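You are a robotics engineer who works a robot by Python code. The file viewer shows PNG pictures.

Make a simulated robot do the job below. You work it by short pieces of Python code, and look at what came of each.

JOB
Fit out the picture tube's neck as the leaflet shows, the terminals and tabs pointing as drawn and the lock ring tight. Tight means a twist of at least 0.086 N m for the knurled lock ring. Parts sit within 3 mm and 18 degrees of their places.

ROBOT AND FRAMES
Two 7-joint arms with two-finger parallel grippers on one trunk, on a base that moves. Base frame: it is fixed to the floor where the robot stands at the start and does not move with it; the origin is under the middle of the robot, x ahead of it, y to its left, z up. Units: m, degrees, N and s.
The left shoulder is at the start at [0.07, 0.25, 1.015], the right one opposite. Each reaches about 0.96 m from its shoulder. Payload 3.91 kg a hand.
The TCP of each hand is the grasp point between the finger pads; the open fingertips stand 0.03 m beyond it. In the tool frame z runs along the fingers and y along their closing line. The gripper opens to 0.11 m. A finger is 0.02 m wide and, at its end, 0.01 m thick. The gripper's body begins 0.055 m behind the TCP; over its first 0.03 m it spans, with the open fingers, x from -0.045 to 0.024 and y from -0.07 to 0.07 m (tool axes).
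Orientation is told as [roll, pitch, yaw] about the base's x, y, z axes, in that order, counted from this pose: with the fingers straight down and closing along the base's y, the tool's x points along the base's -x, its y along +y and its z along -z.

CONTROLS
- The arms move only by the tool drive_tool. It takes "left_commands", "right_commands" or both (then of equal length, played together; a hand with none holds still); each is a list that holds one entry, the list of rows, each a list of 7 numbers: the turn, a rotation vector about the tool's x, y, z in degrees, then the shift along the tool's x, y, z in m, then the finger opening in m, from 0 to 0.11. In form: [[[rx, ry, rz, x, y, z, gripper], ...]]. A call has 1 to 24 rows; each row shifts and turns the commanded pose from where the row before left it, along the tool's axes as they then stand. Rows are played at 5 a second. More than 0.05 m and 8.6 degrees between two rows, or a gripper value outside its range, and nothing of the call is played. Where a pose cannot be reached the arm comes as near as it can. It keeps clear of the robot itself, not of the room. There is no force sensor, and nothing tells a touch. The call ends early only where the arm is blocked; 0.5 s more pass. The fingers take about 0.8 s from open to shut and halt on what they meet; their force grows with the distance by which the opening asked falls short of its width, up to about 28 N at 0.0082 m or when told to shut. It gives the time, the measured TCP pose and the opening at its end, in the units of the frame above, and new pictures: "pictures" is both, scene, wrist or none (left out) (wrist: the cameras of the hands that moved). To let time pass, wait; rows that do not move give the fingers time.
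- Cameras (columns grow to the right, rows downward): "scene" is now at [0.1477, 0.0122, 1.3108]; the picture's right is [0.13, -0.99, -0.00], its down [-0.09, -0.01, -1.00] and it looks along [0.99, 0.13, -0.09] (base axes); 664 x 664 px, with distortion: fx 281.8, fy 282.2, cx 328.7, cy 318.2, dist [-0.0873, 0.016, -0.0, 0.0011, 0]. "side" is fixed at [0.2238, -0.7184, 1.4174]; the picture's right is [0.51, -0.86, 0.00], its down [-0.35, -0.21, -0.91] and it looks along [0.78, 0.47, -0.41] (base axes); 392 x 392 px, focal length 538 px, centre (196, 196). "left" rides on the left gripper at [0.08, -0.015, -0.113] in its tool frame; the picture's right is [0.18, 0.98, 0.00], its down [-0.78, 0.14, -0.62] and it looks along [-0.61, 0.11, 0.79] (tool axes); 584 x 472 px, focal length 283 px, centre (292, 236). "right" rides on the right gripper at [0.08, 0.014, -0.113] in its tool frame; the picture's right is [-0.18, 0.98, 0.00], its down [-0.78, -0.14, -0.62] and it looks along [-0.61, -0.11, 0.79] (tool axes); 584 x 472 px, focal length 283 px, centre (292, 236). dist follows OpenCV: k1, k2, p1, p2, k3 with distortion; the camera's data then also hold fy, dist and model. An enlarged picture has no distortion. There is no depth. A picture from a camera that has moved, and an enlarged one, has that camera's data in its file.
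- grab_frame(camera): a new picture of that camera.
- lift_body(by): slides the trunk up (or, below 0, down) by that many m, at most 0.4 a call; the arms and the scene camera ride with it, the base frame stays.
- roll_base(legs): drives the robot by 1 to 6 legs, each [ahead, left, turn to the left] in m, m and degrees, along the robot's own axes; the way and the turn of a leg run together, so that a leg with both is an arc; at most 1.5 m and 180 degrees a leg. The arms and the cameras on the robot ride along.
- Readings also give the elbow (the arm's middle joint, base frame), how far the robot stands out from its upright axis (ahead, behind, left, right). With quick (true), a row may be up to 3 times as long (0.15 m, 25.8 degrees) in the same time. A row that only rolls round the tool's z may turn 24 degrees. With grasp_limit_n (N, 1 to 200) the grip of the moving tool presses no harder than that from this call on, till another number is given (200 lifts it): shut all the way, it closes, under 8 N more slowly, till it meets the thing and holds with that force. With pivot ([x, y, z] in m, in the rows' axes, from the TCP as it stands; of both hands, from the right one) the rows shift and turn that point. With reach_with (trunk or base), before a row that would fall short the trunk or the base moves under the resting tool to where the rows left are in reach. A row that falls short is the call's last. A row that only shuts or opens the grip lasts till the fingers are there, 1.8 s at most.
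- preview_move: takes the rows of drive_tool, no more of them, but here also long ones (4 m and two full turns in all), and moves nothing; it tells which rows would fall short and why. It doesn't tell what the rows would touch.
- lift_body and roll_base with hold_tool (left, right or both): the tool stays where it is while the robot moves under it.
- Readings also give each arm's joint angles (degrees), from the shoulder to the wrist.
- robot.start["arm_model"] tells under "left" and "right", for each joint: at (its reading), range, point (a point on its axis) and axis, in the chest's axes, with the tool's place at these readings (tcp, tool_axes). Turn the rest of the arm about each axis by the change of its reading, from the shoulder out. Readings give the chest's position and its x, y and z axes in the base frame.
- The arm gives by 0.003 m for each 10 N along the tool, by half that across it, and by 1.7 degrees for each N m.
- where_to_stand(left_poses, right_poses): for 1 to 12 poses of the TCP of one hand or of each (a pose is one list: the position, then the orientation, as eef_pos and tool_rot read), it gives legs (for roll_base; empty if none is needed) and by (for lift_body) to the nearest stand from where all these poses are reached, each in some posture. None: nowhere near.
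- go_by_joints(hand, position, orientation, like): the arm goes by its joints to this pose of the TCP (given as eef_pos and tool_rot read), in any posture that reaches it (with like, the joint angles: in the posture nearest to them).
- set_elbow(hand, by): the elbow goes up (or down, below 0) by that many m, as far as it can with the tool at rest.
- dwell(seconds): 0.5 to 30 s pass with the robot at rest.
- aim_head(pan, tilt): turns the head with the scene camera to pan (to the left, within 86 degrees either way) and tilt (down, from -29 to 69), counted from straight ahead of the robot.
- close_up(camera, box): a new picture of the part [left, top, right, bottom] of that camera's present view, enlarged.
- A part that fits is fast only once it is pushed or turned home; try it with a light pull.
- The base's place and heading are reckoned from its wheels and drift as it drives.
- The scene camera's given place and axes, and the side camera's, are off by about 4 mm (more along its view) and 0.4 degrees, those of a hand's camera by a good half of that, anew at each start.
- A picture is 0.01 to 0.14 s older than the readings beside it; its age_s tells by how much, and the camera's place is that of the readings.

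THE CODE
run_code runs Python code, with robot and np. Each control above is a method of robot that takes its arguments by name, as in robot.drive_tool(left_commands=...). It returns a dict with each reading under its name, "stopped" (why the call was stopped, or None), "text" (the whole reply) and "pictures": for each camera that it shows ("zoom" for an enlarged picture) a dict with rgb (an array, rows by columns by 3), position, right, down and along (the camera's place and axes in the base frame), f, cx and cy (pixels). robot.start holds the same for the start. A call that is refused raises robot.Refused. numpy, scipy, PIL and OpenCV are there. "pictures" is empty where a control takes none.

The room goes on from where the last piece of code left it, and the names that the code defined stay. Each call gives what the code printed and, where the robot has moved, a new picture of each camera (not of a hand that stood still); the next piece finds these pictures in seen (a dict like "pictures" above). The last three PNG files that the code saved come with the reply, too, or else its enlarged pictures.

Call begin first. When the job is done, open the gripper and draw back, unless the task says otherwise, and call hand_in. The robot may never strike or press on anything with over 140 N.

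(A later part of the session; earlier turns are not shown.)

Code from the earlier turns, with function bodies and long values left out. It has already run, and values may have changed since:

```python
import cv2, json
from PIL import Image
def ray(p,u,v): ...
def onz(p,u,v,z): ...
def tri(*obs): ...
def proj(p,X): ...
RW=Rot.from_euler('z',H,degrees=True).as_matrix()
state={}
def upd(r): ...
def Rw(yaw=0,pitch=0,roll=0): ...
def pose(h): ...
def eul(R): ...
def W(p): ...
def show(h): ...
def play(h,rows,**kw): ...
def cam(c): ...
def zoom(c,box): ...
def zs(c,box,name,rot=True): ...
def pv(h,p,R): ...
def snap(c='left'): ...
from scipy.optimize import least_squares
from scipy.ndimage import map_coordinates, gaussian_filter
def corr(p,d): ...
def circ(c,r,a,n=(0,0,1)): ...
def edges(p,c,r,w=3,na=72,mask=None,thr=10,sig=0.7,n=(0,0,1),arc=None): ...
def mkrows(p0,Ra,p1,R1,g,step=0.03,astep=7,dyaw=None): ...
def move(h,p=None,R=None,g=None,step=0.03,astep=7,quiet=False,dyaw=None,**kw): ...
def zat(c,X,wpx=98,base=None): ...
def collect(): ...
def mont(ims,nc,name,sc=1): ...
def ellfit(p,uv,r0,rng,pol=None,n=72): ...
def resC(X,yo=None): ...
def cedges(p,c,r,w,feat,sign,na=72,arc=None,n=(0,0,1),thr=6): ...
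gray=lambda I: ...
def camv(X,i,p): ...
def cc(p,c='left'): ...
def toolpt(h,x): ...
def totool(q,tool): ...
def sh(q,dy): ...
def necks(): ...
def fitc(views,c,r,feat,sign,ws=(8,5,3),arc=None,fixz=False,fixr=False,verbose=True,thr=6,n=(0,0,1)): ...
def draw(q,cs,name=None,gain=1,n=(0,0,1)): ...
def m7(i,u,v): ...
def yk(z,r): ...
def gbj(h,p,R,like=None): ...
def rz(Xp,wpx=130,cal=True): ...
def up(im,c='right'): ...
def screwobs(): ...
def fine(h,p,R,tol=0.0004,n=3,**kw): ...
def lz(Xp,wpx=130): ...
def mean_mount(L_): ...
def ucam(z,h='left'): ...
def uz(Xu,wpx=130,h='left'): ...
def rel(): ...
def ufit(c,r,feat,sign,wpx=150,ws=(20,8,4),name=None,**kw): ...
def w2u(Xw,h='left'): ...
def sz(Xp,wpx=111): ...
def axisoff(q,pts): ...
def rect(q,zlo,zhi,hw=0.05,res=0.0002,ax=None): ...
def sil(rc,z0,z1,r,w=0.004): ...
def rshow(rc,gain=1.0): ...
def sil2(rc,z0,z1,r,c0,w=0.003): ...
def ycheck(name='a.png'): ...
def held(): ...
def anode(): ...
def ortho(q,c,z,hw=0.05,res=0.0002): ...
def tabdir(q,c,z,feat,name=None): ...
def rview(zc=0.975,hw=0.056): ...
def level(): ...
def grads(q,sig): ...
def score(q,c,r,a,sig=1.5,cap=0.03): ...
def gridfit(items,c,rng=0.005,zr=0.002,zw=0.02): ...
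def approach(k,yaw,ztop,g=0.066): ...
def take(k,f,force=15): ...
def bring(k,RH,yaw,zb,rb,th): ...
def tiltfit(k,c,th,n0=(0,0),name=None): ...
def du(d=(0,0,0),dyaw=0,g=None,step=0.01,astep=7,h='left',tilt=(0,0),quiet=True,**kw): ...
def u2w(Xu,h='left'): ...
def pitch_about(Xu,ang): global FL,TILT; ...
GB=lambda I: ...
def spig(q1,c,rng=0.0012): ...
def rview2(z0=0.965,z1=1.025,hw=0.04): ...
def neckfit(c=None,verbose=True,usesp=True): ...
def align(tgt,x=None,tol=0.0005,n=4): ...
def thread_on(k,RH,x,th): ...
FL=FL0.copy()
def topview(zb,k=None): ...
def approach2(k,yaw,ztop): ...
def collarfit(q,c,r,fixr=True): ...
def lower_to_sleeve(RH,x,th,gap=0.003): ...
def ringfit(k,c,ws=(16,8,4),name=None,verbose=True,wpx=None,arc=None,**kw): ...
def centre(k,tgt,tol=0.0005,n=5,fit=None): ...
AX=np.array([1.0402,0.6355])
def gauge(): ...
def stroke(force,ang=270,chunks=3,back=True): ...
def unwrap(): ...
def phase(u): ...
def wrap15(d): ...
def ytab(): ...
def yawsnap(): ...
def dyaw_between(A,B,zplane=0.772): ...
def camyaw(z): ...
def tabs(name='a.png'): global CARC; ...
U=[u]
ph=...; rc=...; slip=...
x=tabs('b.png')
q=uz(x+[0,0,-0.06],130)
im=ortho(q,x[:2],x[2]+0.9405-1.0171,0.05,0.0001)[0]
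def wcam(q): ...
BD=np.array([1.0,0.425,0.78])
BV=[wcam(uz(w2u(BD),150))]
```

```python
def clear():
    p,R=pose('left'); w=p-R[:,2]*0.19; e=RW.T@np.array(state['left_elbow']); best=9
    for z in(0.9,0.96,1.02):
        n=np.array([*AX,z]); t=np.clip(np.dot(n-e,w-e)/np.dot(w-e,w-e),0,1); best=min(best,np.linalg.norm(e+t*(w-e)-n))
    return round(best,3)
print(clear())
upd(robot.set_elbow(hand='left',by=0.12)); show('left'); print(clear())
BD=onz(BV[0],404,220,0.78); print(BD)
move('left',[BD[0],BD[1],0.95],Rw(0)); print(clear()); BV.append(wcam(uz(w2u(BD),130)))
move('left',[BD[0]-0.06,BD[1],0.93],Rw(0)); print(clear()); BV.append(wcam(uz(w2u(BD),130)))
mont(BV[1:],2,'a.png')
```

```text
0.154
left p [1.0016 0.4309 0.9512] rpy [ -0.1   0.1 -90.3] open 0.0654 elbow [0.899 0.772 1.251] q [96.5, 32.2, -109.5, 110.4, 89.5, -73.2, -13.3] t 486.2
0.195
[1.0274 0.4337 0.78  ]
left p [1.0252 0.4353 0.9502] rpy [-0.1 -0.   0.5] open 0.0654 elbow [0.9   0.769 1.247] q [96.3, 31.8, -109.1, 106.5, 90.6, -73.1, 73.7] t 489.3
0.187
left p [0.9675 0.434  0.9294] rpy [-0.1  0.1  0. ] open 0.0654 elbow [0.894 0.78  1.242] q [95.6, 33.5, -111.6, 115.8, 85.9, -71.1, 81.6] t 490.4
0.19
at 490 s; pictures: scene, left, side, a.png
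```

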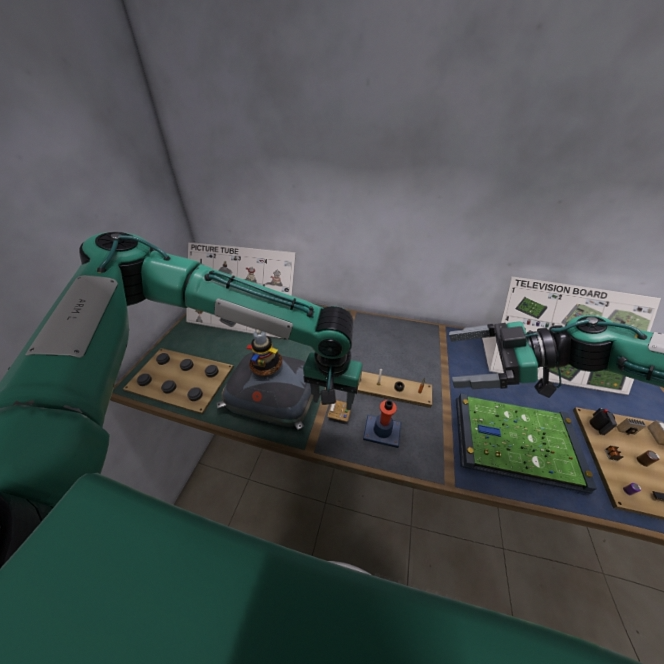

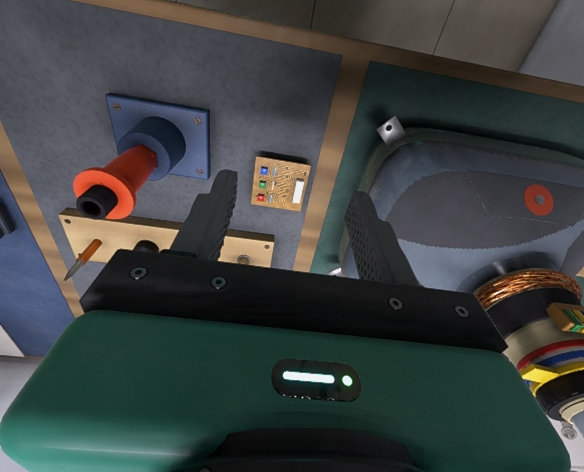

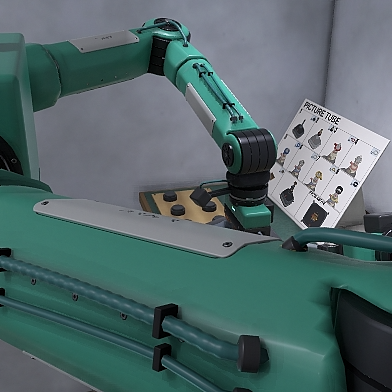

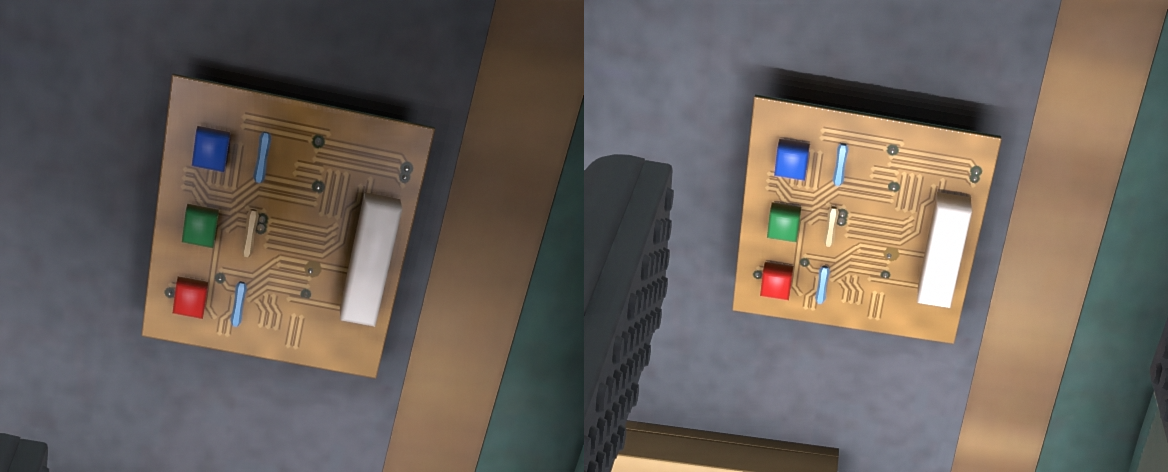

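```python
cs={'A':[(318,91),(434,129),(416,138)],'B':[(541,133),(376,378),(370,343)],'C':[(479,347),(142,335),(149,310)],'D':[(281,313),(172,75),(171,97)]}
BC={}
for k,o in cs.items(): BC[k],e=tri(*[(v,*uv) for v,uv in zip(BV,o)]); print(k,BC[k],np.round(e,4))
BD=np.mean(list(BC.values()),0); print(BD)
for a,b in('AB','DC','DA','CB'): d=BC[b]-BC[a]; print(a,b,np.linalg.norm(d).round(4),np.degrees(np.arctan2(d[1],d[0])).round(1))
print('mat',tri((BV[0],584,85),(BV[0],584,85+1e-3)) if 0 else '')
```

```text
A [1.0009 0.4585 0.7751] [0.0002 0.0013 0.0012]
B [1.0567 0.4587 0.7754] [0.0002 0.0013 0.0011]
C [1.0566 0.4027 0.7754] [0.0003 0.0012 0.001 ]
D [1.0009 0.4026 0.7748] [0.0002 0.0011 0.001 ]
[1.0288 0.4306 0.7752]
A B 0.0558 0.2
D C 0.0557 0.1
D A 0.0558 90.1
C B 0.056 89.9
mat
at 490 s; pictures: none, as the robot has not moved
```

```python
def boardfit(c,yaw=0,name=None,fixz=False,ws=(16,8,4),sides=(0,1,2,3),verbose=True):
    q=uz(c,230 if c[2]>-0.05 else 190); F=gaussian_filter(q['rgb'][...,0].astype(float)-q['rgb'][...,2],1.0); y=np.r_[c,np.radians(yaw)]; hw=0.028
    def pts(y,sd,u,off=0):
        a=y[3]+sd*np.pi/2; n=np.array([np.cos(a),np.sin(a),0]); t=np.array([-n[1],n[0],0]); return y[:3]+n*(hw+off)+np.outer(u,t)
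    for w in ws:
        E=[]
        for sd in sides:
            u=np.linspace(-0.026,0.026,27); uv=proj(q,pts(y,sd,u)); nr=proj(q,pts(y,sd,u,0.001))-uv; tg=uv[-1]-uv[0]; tg/=np.linalg.norm(tg); n2=np.array([tg[1],-tg[0]]); n2*=np.sign(n2@nr[13])
            ts=np.arange(-w-1,w+1.01,0.25)
            for i in range(len(u)):
                s_=uv[i]+ts[:,None]*n2; pr=map_coordinates(F,[s_[:,1]-.5,s_[:,0]-.5],order=1,mode='nearest'); g=pr[:-8]-pr[8:]; j=np.argmax(g)
                if g[j]>12 and 0<j<len(g)-1: E.append((sd,u[i],*s_[j+4],*n2))
        E=np.array(E)
        def rs(y): return np.concatenate([((proj(q,pts(y,sd,E[E[:,0]==sd,1]))-E[E[:,0]==sd,2:4])*E[E[:,0]==sd,4:6]).sum(1)*0.2 for sd in sides if (E[:,0]==sd).any()]+[[(y[2]-c[2])*(1e6 if fixz else 1)]])
        s=least_squares(rs,y,loss='cauchy',f_scale=0.15,x_scale=[.001,.001,.001,.03]); y=s.x
    if verbose: print('board',(y[:3]*1000).round(2),'yaw',round(np.degrees(y[3]),2),len(E),round(float(np.median(abs(s.fun))),2))
    im=q['rgb'].copy()
    for sd in range(4):
        for u_,v_ in proj(q,pts(y,sd,np.linspace(-hw,hw,15))): cv2.circle(im,(int(u_),int(v_)),1,(0,255,0),-1)
    if name: Image.fromarray(im).save(name)
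    return y,im
move('left',[BD[0],BD[1],0.87],Rw(0),g=0.072); print(clear())
y,im=boardfit(w2u(BD))
du([y[0],y[1],y[2]+0.045],dyaw=np.degrees(y[3]),tilt=level()*0.8); print(clear()); show('left')
y,im=boardfit(np.array([0,0,-0.045]),name='a.png')
```

```text
left p [1.0292 0.4303 0.8715] rpy [ 0.2 -0.2 -0.5] open 0.0726 elbow [0.91  0.75  1.209] q [90.6, 29.0, -113.5, 102.3, 84.9, -67.3, 73.3] t 491.4
0.14
board [ -0.51   0.04 -95.07] yaw 0.55 108 0.05
0.115
left p [1.0276 0.4309 0.8204] rpy [0.4 0.  0.5] open 0.0726 elbow [0.91  0.742 1.183] q [85.1, 27.4, -115.1, 98.4, 80.6, -63.9, 74.3] t 493.0
board [  1.35  -0.37 -45.11] yaw -0.45 108 0.05
at 493 s; pictures: scene, left, side, a.png
```

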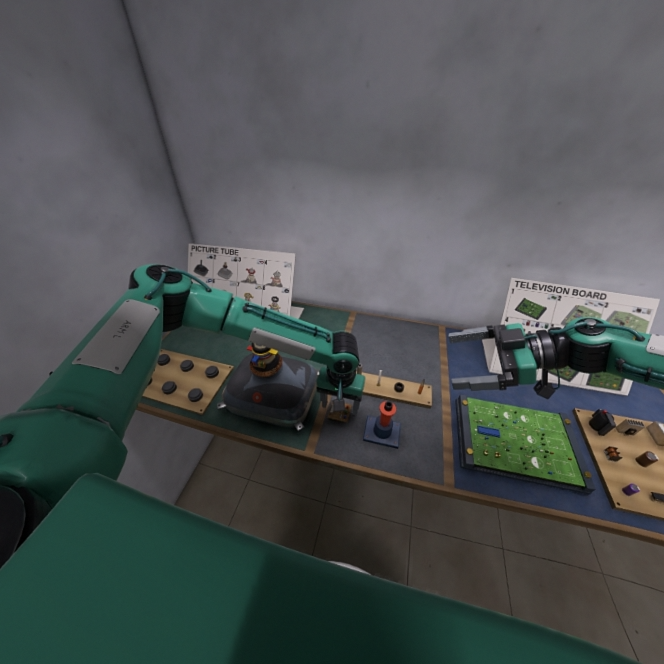

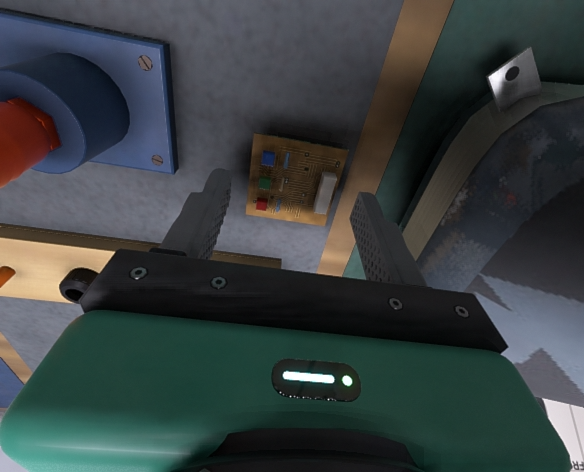

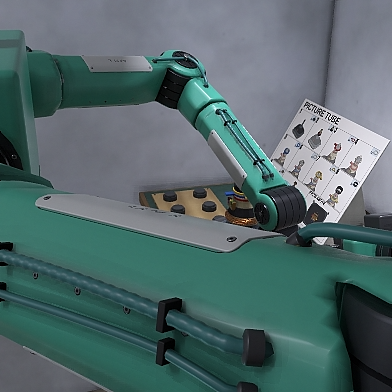

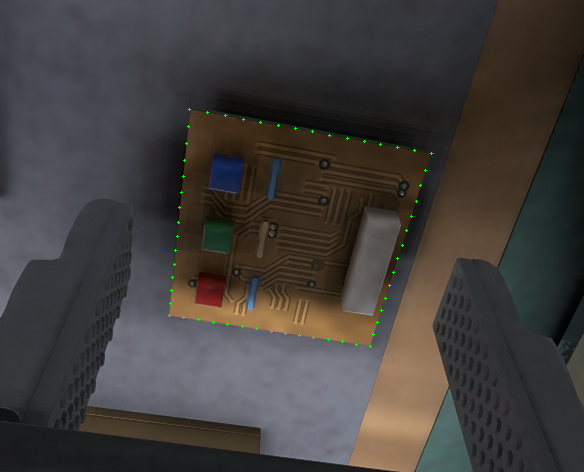

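```python
upd(robot.set_elbow(hand='left',by=0.07)); show('left'); print(clear())
y,im=boardfit(np.array([0.001,0,-0.045]))
tg=np.array([0.0006,-0.0002,-0.0228])
du((y[:3]-tg)*[0.8,0.8,1],dyaw=np.degrees(y[3]),step=0.004); print(clear())
for i in range(4):
    y,im=boardfit(tg); e=y[:3]-tg
    if abs(e[0])<0.001 and abs(e[1])<0.0006 and abs(e[2])<0.001: break
    du(e*0.7)
show('left'); assert np.linalg.norm(e)<0.002
du(g=0.060); du(g=0,grasp_limit_n=25); print('open',state['left_opening'])
y0=y.copy(); y,im=boardfit(y[:3],sides=(0,1,2,3))
du([0,0,0.015],step=0.003); du([0,0,0.06]); print(clear())
y,im=boardfit(y[:3],name='a.png'); show('left')
```

```text
left p [1.0278 0.4309 0.8207] rpy [0.2 0.1 0.4] open 0.0726 elbow [0.929 0.702 1.252] q [97.7, 20.8, -131.4, 99.2, 91.4, -50.9, 75.3] t 494.1
0.14
board [  1.02  -0.17 -45.44] yaw -0.43 108 0.05
0.116
board [  0.92   0.63 -21.15] yaw -0.05 108 0.05
board [  1.07   0.45 -22.39] yaw -0.07 108 0.04
board [  0.7   -0.89 -22.66] yaw -0.09 108 0.05
board [  0.81   0.12 -22.94] yaw -0.07 108 0.05
left p [1.028  0.4299 0.7985] rpy [-0.1  0.1  0. ] open 0.0726 elbow [0.924 0.718 1.205] q [91.3, 23.5, -125.4, 97.6, 86.0, -55.1, 74.6] t 497.4
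open 0.055
board [  1.3   -0.32 -23.11] yaw 0.11 90 0.05
0.156
board [  1.38  -0.23 -23.28] yaw 0.08 45 0.04
left p [1.0296 0.4306 0.8755] rpy [0.1 0.  0. ] open 0.055 elbow [0.916 0.734 1.251] q [96.5, 26.0, -122.1, 102.0, 89.7, -60.2, 74.0] t 502.6
at 503 s; pictures: scene, left, side, a.png
```

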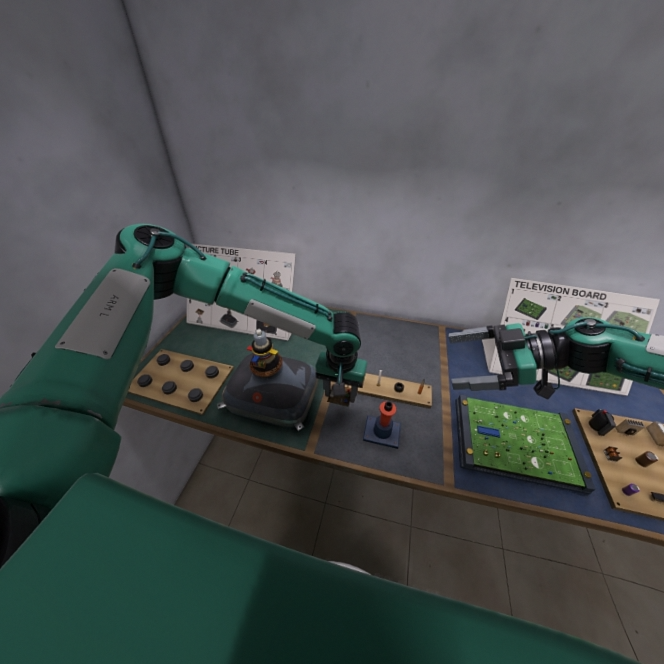

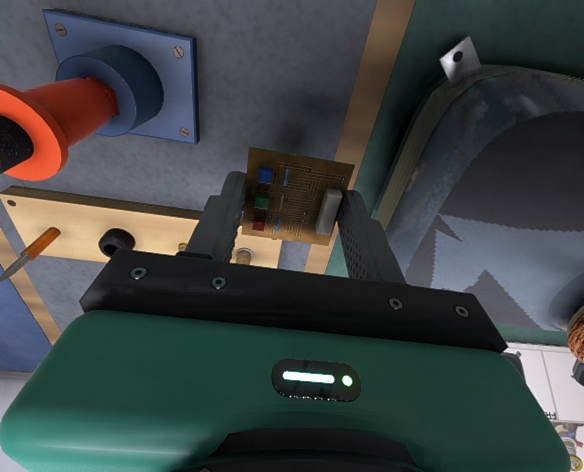

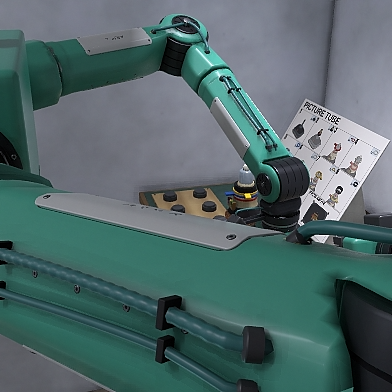

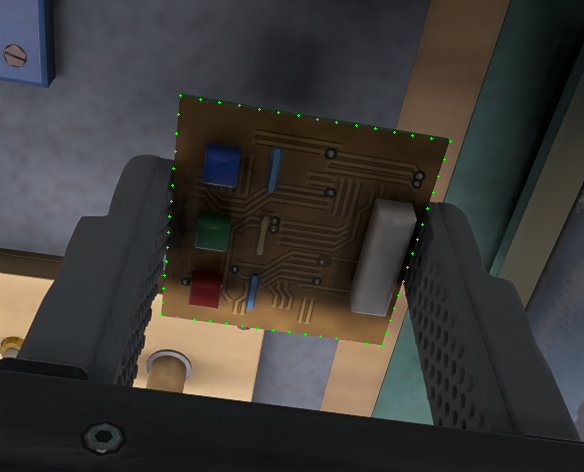

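```python
BH=np.array([0.0013,-0.0003,-0.0231])
move('left',[1.03,0.44,1.12],Rw(0),step=0.02)
move('left',[1.04,0.56,1.13],Rw(90),step=0.02)
move('right',[1.04,0.36,1.08],Rw(90,-66))
pv('left',[1.04,0.56,1.11],Rw(90,55))
move('left',[1.04,0.56,1.11],Rw(90,55),astep=5)
a=rz(u2w(BH+[0,0,-0.008]),110); Image.fromarray(np.clip(a['rgb']*1.3,0,255).astype(np.uint8)).save('a.png')
```

```text
left p [1.0283 0.441  1.1192] rpy [0.1 0.  0. ] open 0.055 elbow [0.866 0.768 1.371] q [116.7, 32.1, -109.9, 105.4, 110.4, -79.8, 67.1] t 505.5
left p [1.0412 0.558  1.1284] rpy [ 0.2  0.3 89.7] open 0.055 elbow [0.801 0.833 1.393] q [126.6, 43.2, -123.0, 106.1, 113.7, -77.5, 141.9] t 509.1
right p [1.0401 0.3635 1.0802] rpy [ -0.6 -66.2  90.6] open 0.1098 elbow [ 0.895 -0.128  1.289] q [103.0, 32.9, -116.0, 105.7, -6.9, 18.9, 94.6] t 510.9
every row is in reach
left p [1.0416 0.5616 1.1114] rpy [-0.4 55.1 89.8] open 0.055 elbow [0.733 0.923 1.262] q [105.6, 64.6, -109.2, 104.3, 146.5, -55.3, 108.0] t 514.1
at 514 s; pictures: scene, right, left, side, a.png
```

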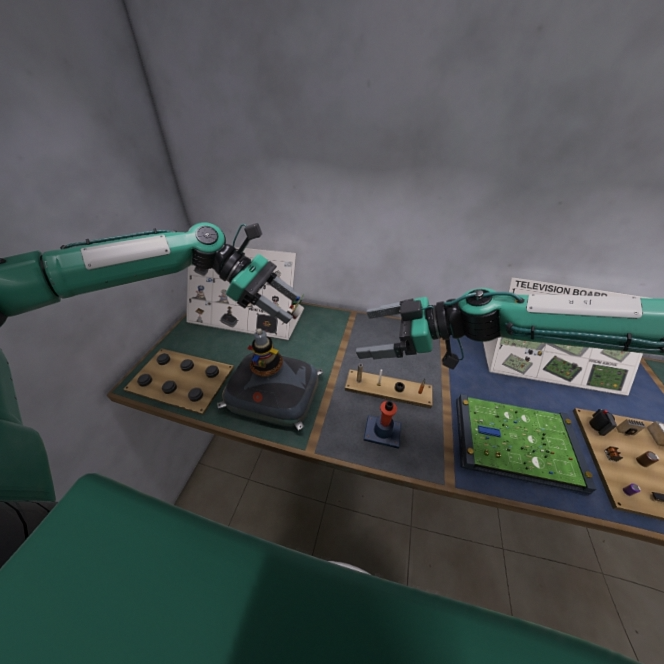

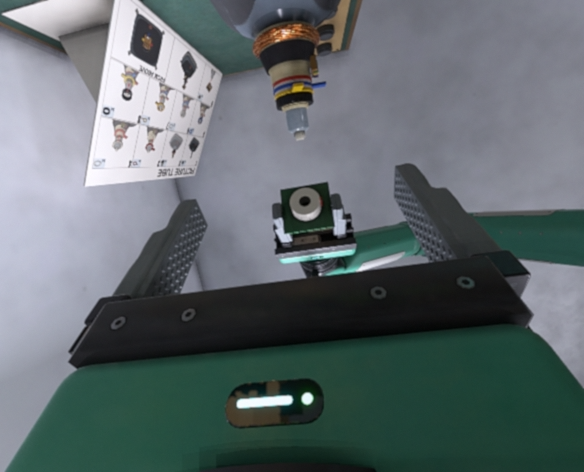

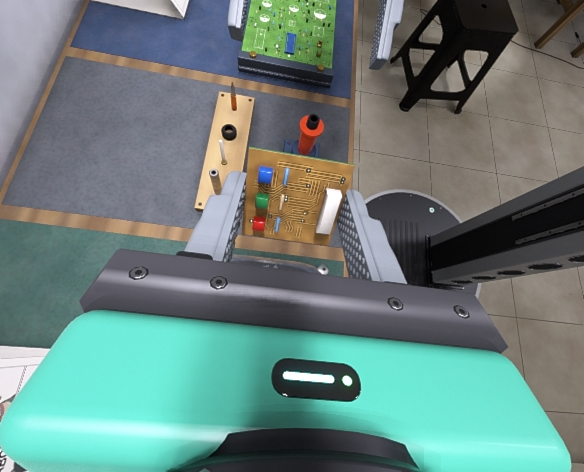

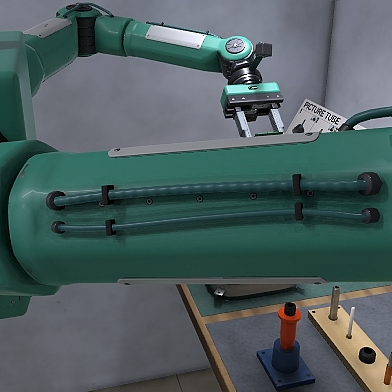

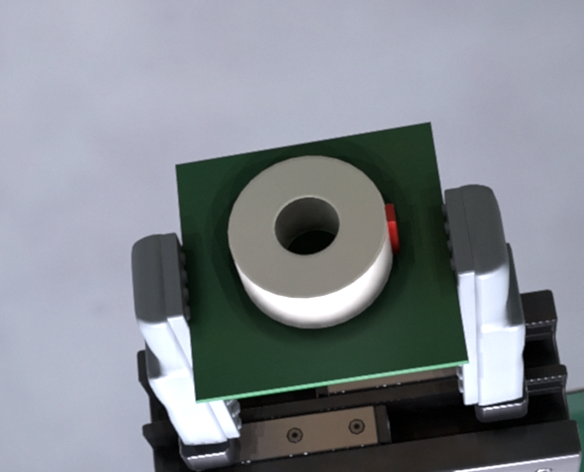

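```python
move('left',[1.04,0.60,1.12],Rw(90.6),astep=5)
move('right',[1.04,0.41,1.05],Rw(90,-66))
move('left',[*AX,1.10],Rw(90.5)); du([0,0,-0.03],tilt=level()*0.8,step=0.005); show('left')
CARC=((112,162),(198,250))
x,ims=neckfit(usesp=False); y,im=boardfit(BH)
mont([ims[0],rshow(rview2(0.995,1.055,0.04))],2,'a.png')
```

```text
left p [1.0374 0.5983 1.1194] rpy [ 0.1  0.  90.7] open 0.055 elbow [0.782 0.86  1.376] q [126.6, 48.1, -124.1, 106.9, 111.1, -78.7, 139.7] t 517.1
right p [1.0366 0.4087 1.0513] rpy [ -0.2 -66.   90.3] open 0.1098 elbow [ 0.918 -0.089  1.269] q [98.8, 26.7, -115.0, 102.6, -6.7, 15.0, 93.5] t 518.0
left p [1.043  0.6373 1.1013] rpy [ 0.1  0.1 90.7] open 0.055 elbow [0.766 0.881 1.354] q [124.1, 52.8, -123.9, 106.0, 107.6, -79.5, 135.8] t 518.9
left p [1.0416 0.6379 1.0695] rpy [ 0.1  0.  90.7] open 0.055 elbow [0.771 0.881 1.34 ] q [121.1, 53.1, -124.5, 106.9, 104.8, -76.6, 136.8] t 520.5
collar [ -1.41   2.11 -53.5 ] 47 spigot [ -1.41   2.11 -53.5 ] 1 readings [ -2.4   1.3 -53.5]
board [  1.35  -0.23 -23.45] yaw 0.13 65 0.05
at 520 s; pictures: scene, right, left, side, a.png
```

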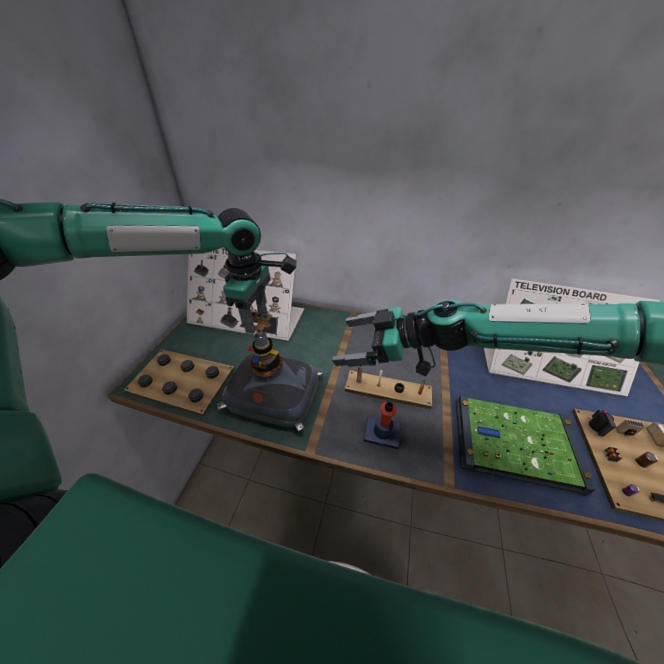

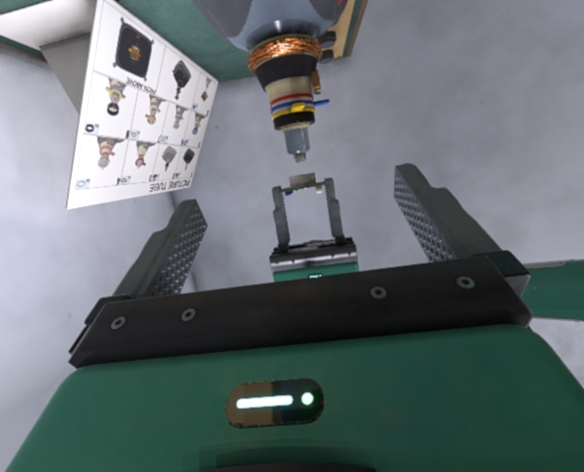

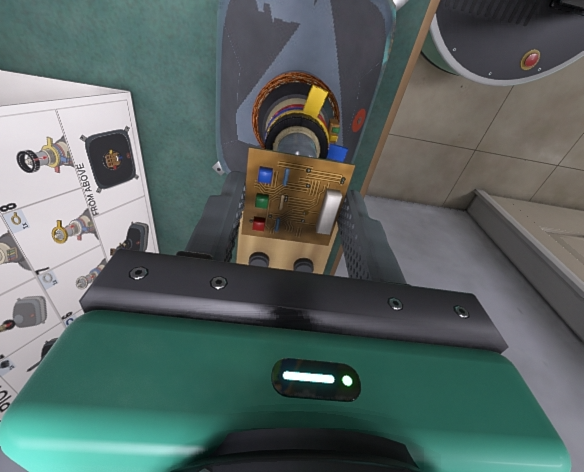

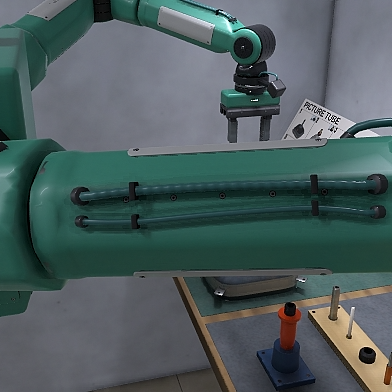

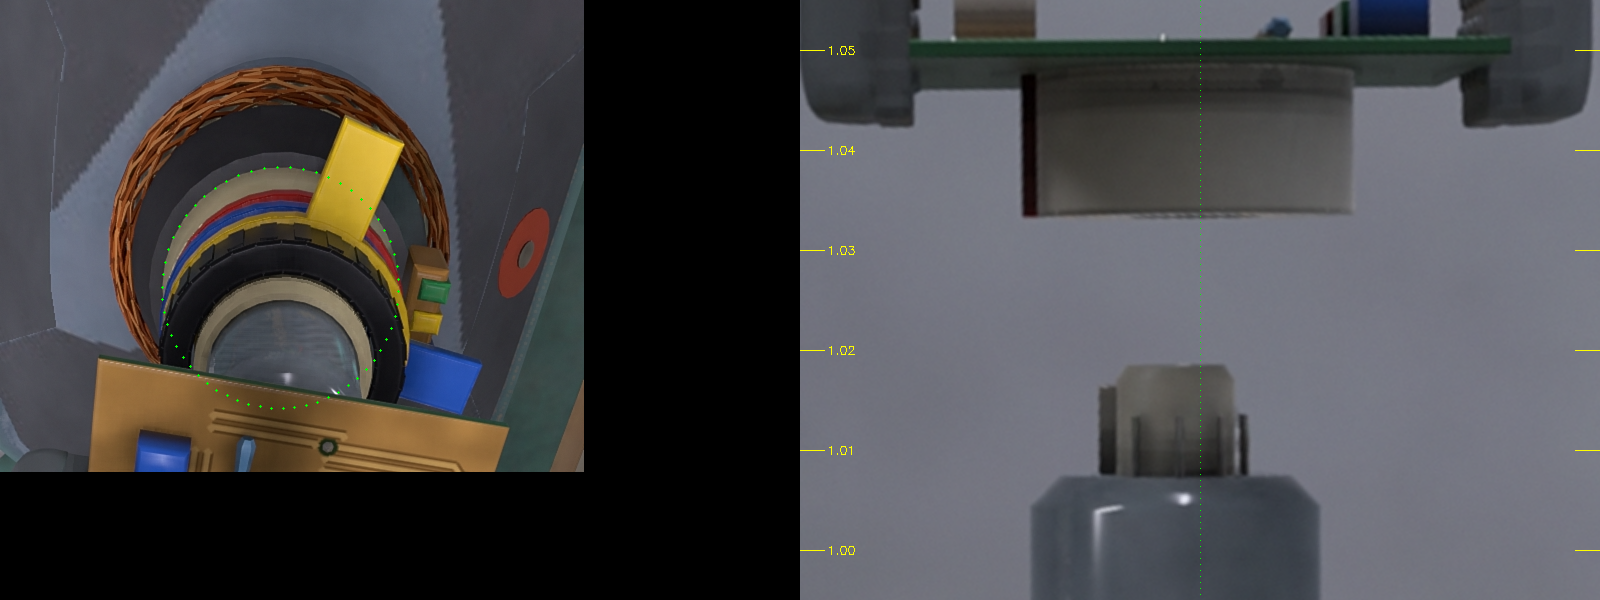

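```python
TG=np.array([0.00165,-0.0001])
du([*((x[:2]-TG)*0.8),-0.0125],step=0.003)
def sock():
    rc=rview2(0.995,1.055,0.04); I=rc['im'].astype(float); zs,xs=rc['zs'],rc['xs']
    nk=sil2(rc,0.997,1.002,0.0145,-0.0025)
    # socket's bottom edge beside the spigot, and neck's shoulder
    m=(xs>nk[0]/1000+0.009)&(xs<nk[0]/1000+0.011); rb=gaussian_filter((I[...,0]-I[...,2])[:,m].mean(1),1.5); g=np.gradient(rb); k=np.where((zs>1.005)&(zs<1.037))[0]; zb=zs[k[np.argmin(g[k])]]
    mm=(zs>zb+0.002)&(zs<zb+0.006); pr=gaussian_filter((I[...,0]-I[...,2])[mm].mean(0),1.5); g=np.gradient(pr); k=np.where(abs(xs-nk[0]/1000-0.016)<0.004)[0]; xr=xs[k[np.argmin(g[k])]]
    return round(xr*1000-15.8-nk[0],2),round(zb,4),rc
for i in range(5):
    x,ims=neckfit(usesp=False); e=x[:2]-TG; dt,zb,rc=sock(); print(e*1000,'right cam dt',dt,'socket z',zb)
    assert np.linalg.norm(e)<0.003
    if np.linalg.norm(e)<0.00045: break
    du([*(e*0.7),0])
show('left'); mont([ims[0],rshow(rc)],2,'a.png')
```

```text
collar [  1.3    0.85 -41.5 ] 47 spigot [  1.3    0.85 -41.5 ] 1 readings [  0.9   0.4 -41.5]
[-0.353   0.9457] right cam dt 1.03 socket z 1.0204
collar [  1.38  -0.97 -40.6 ] 48 spigot [  1.38  -0.97 -40.6 ] 1 readings [  1.4  -1.4 -40.6]
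[-0.2667 -0.8726] right cam dt -0.77 socket z 1.02
collar [  2.82  -0.28 -42.1 ] 47 spigot [  2.82  -0.28 -42.1 ] 1 readings [  0.6  -0.9 -42.1]
[ 1.1655 -0.1798] right cam dt 0.05 socket z 1.0211
collar [  1.2   -0.19 -42.2 ] 46 spigot [  1.2   -0.19 -42.2 ] 1 readings [  0.8  -0.6 -42.2]
[-0.4481 -0.0917] right cam dt -0.08 socket z 1.0207
collar [  1.21  -0.33 -42.2 ] 47 spigot [  1.21  -0.33 -42.2 ] 1 readings [  0.8  -0.7 -42.2]
[-0.4443 -0.2346] right cam dt -0.12 socket z 1.0207
left p [1.0405 0.6335 1.0583] rpy [ 0.1  0.  90.7] open 0.055 elbow [0.776 0.886 1.329] q [118.7, 53.4, -122.8, 107.6, 103.3, -76.6, 137.9] t 524.2
at 524 s; pictures: scene, left, side, a.png
```

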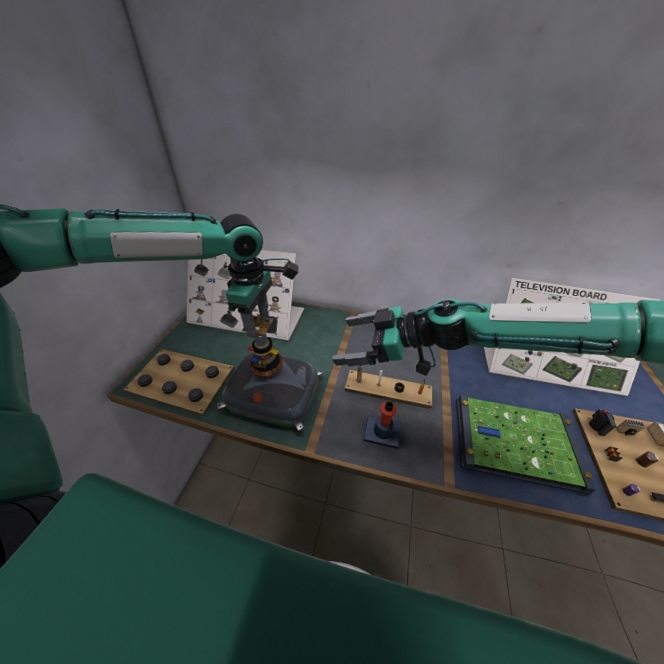

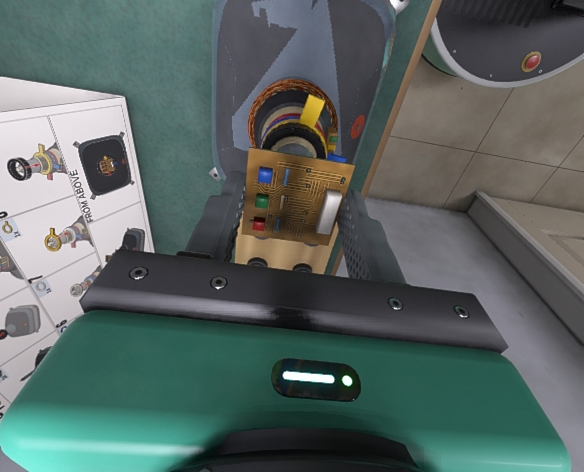

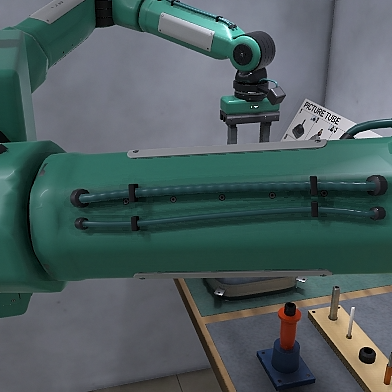

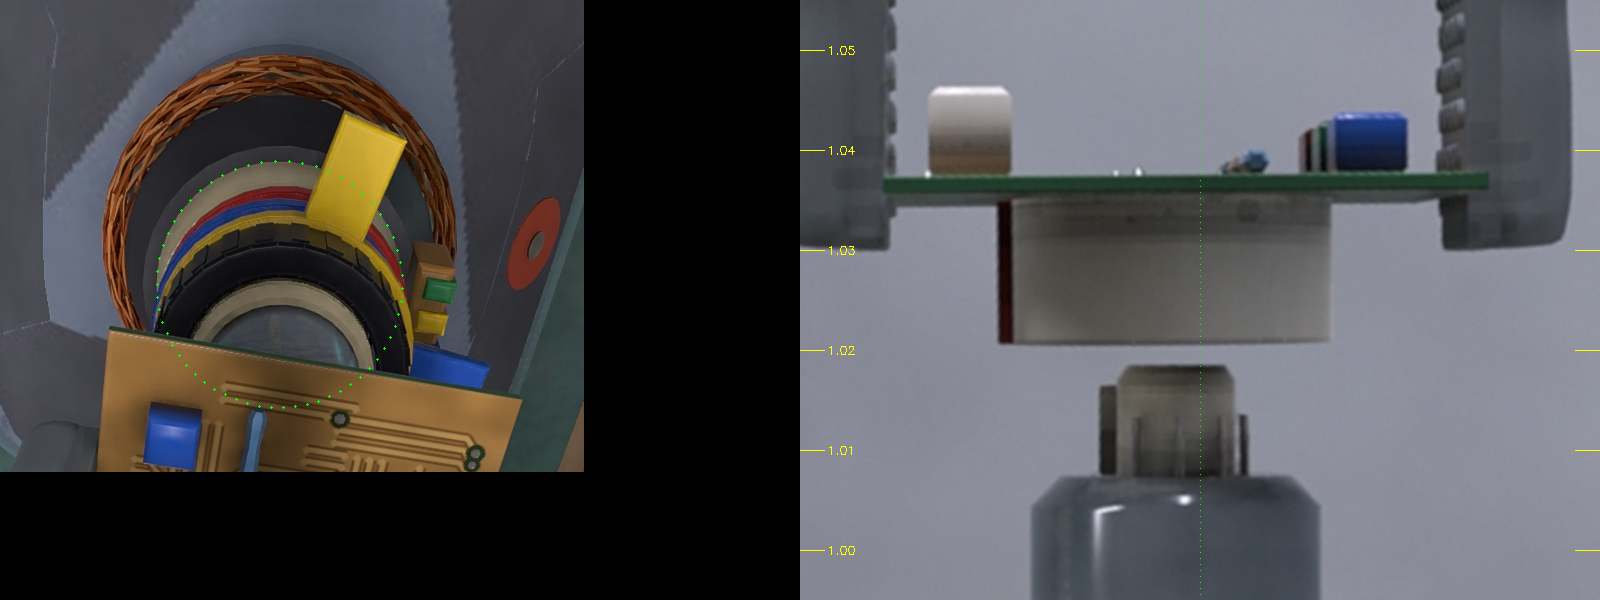

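```python
def bgauge():
    rc=rview2(0.965,1.045,0.04); I=rc['im'].astype(float); zs,xs=rc['zs'],rc['xs']
    m=(xs>-0.012)&(xs<0.012); G=gaussian_filter((I[...,1]-I[...,0])[:,m].mean(1),2); k=np.where(zs>1.012)[0]; zb=zs[k[np.argmax(G[k])]]
    m=(xs>-0.008)&(xs<0.004); rb=gaussian_filter((I[...,0]-I[...,2])[:,m].mean(1),1.5); k=np.where((zs>0.976)&(zs<0.984))[0]; zr=zs[k[np.argmax(np.gradient(rb)[k])]]
    return round((zb-zr)*1000,1),rc
g0,rc=bgauge(); print(g0); cmd=0
for i in range(9):
    du([0,0,-0.002],step=0.001); cmd+=2; g,rc=bgauge(); p,R=pose('left'); print('cmd',cmd,'moved',round((g0-g)/1.08,1),p,eul(R).round(1))
    if cmd-(g0-g)/1.08>4: break
y,im=boardfit(BH); mont([im,rshow(rc)],2,'a.png')
```

```text
59.1
cmd 2 moved 1.7 [1.0393 0.634  1.0561] [ 0.1  0.  90.7]
cmd 4 moved 4.5 [1.041  0.6327 1.0539] [ 0.1  0.  90.7]
cmd 6 moved 6.4 [1.0406 0.6344 1.0515] [ 0.1  0.  90.7]
cmd 8 moved 7.8 [1.041  0.6341 1.0508] [ 0.2  0.  90.7]
cmd 10 moved 10.3 [1.0402 0.6343 1.0471] [ 0.2  0.  90.7]
cmd 12 moved 12.8 [1.0393 0.6337 1.0462] [ 0.2  0.  90.7]
cmd 14 moved 14.0 [1.0403 0.634  1.0448] [ 0.1  0.1 90.7]
cmd 16 moved 13.9 [1.0403 0.6341 1.0448] [ 0.2  0.1 90.7]
cmd 18 moved 13.5 [1.0402 0.6344 1.0448] [ 0.3  0.1 90.5]
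board [  1.34  -0.26 -23.26] yaw 0.08 81 0.06
at 530 s; pictures: scene, left, side, a.png
```

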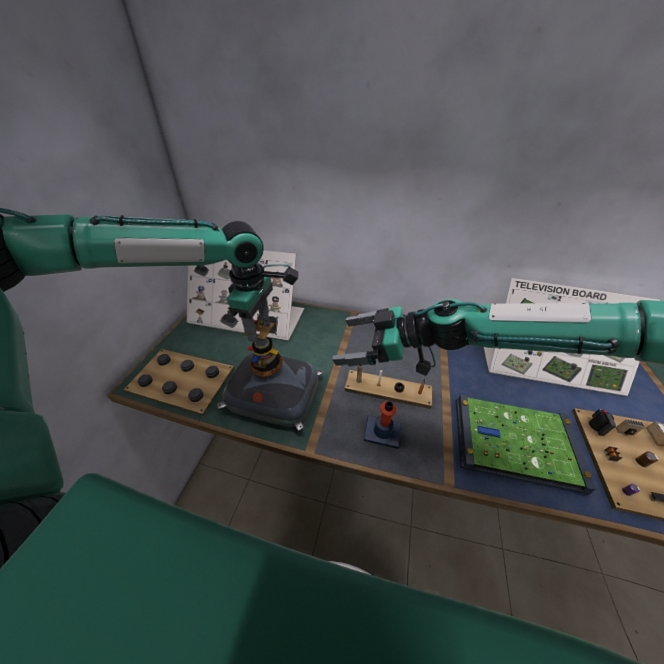

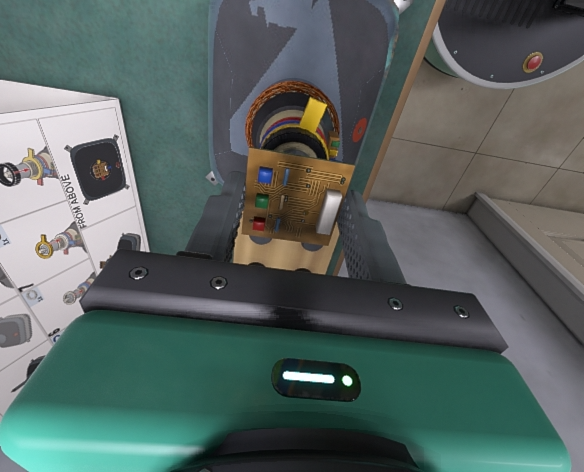

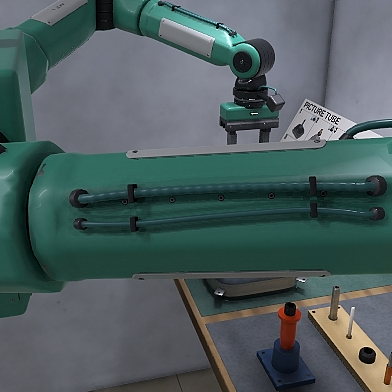

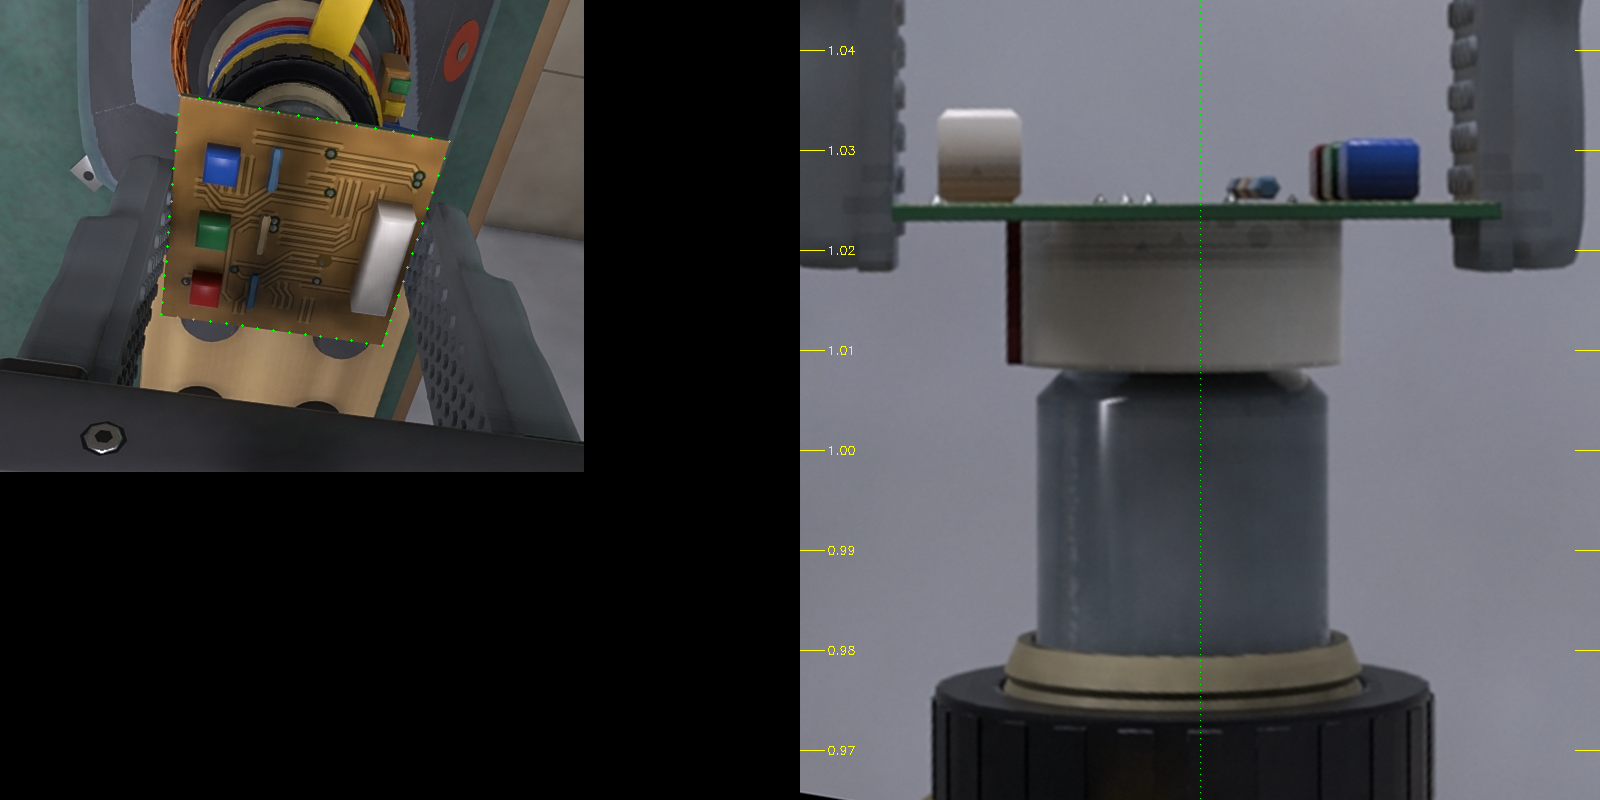

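```python
for d in(-3,3,3,1,2,1.5):
    du([0,0,d/1000],step=0.001); cmd-=d; g,rc=bgauge(); p,R=pose('left'); print('cmd',cmd,'moved',round((g0-g)/1.08,1),p,eul(R).round(1))
y,im=boardfit(BH); mont([im,rshow(rc)],2,'a.png')
```

```text
cmd 21 moved 13.6 [1.0401 0.6344 1.0448] [ 0.2  0.  90.5]
cmd 18 moved 13.6 [1.0401 0.6344 1.0447] [ 0.2  0.  90.5]
cmd 15 moved 13.5 [1.0401 0.6344 1.0447] [ 0.2  0.  90.5]
cmd 14 moved 13.5 [1.0401 0.6344 1.0447] [ 0.2  0.  90.5]
cmd 12 moved 13.6 [1.0402 0.6344 1.0447] [ 0.2  0.  90.5]
cmd 10.5 moved 13.6 [1.0402 0.6344 1.0447] [ 0.2  0.  90.5]
board [  1.32  -0.27 -23.11] yaw 0.01 81 0.06
at 534 s; pictures: scene, side, a.png
```

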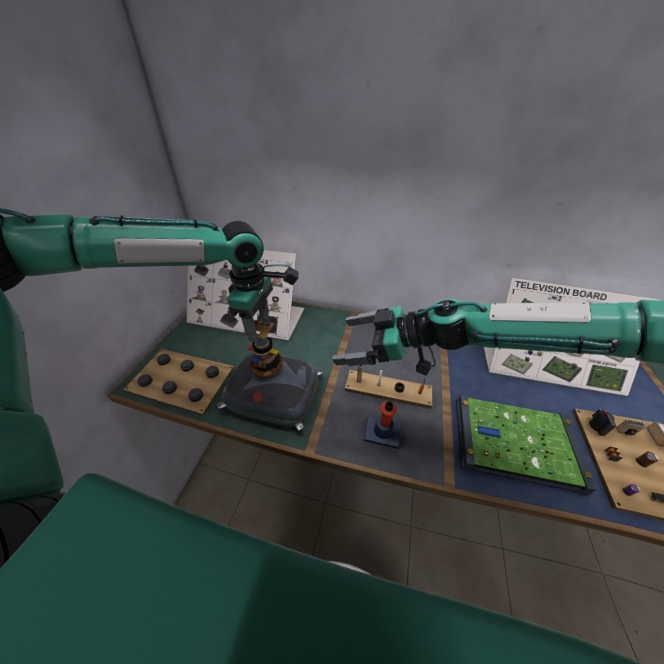

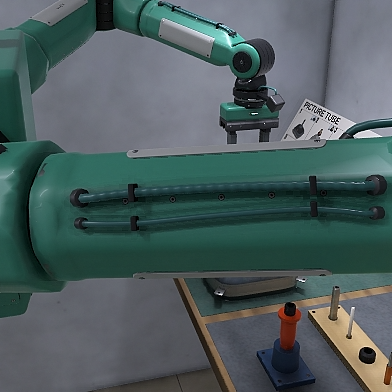

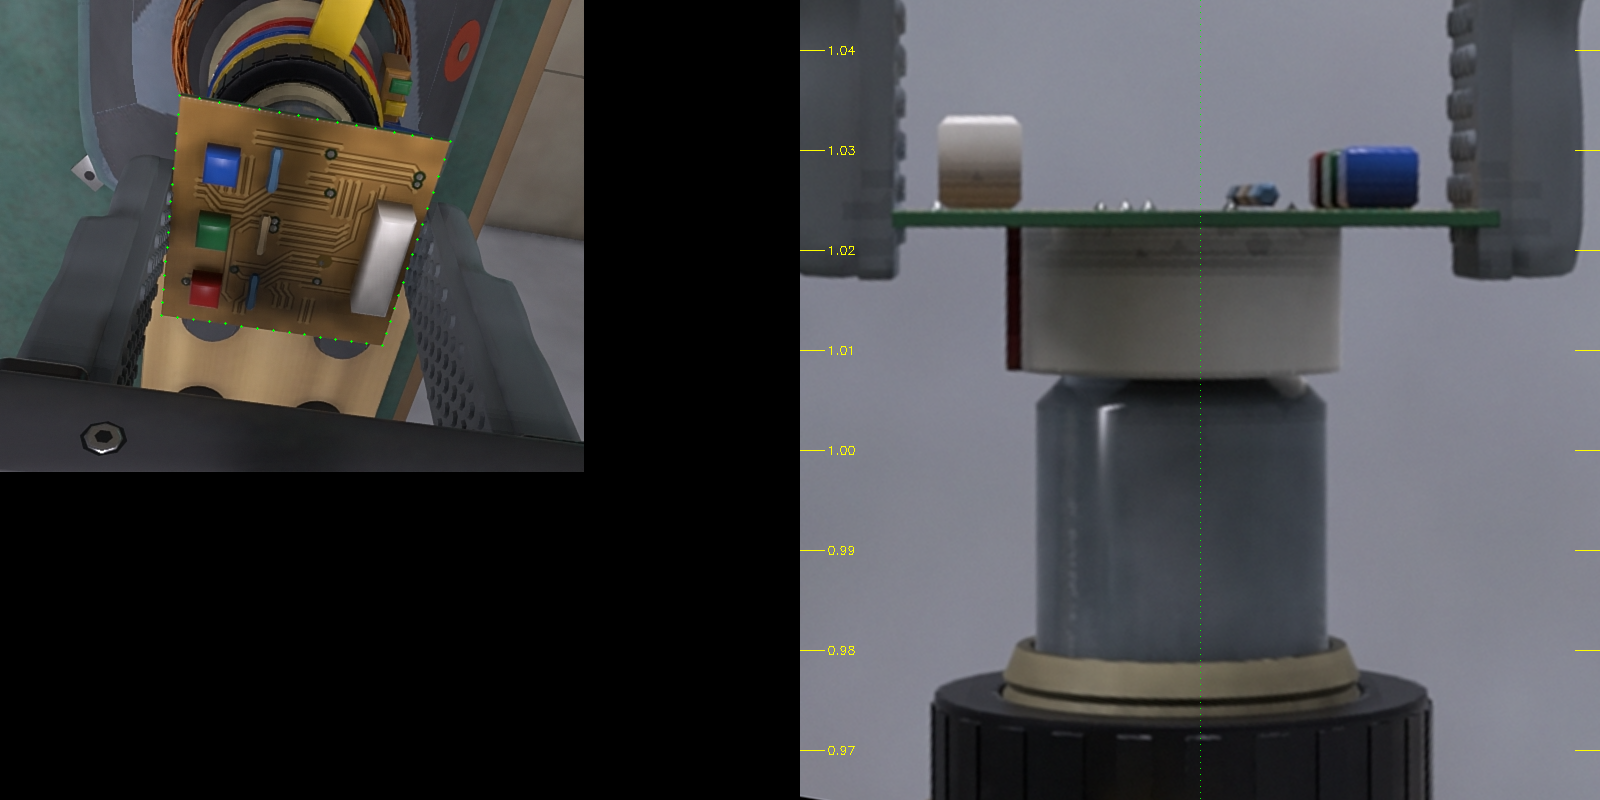

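```python
du([0,0,-0.003],step=0.001); du(g=0.060); du(g=0.09); du([0,0,0.09],step=0.015)
move('left',[AX[0]+0.06,AX[1],1.16],Rw(0.6),g=0.11); upd(robot.dwell(seconds=3))
c=w2u([*AX,0.96]); q=uz(c,150)
im=ortho(q,c[:2],c[2],0.07,0.0002)[0]
a=rz([*AX,0.96],170); ra=rect(a,0.88,1.04,0.056)
mont([im,rshow(ra,1.3)],2,'a.png')
y,_=boardfit(w2u([*AX,1.0217]),verbose=True); print('board world yaw',eul(pose('left')[1])[2]+np.degrees(y[3]))
b=sz([*AX,0.93]); Image.fromarray(b['rgb']).save('b.png')
```

```text
left p [1.0985 0.6333 1.1584] rpy [-0.3 -0.1  0.1] open 0.11 elbow [0.801 0.86  1.339] q [116.6, 48.9, -108.6, 92.9, 107.3, -90.7, 41.0] t 540.9
board [ -58.03    2.34 -135.65] yaw 0.17 85 0.04
board world yaw 0.46518456830869104
at 544 s; pictures: scene, left, side, a.png, b.png
```

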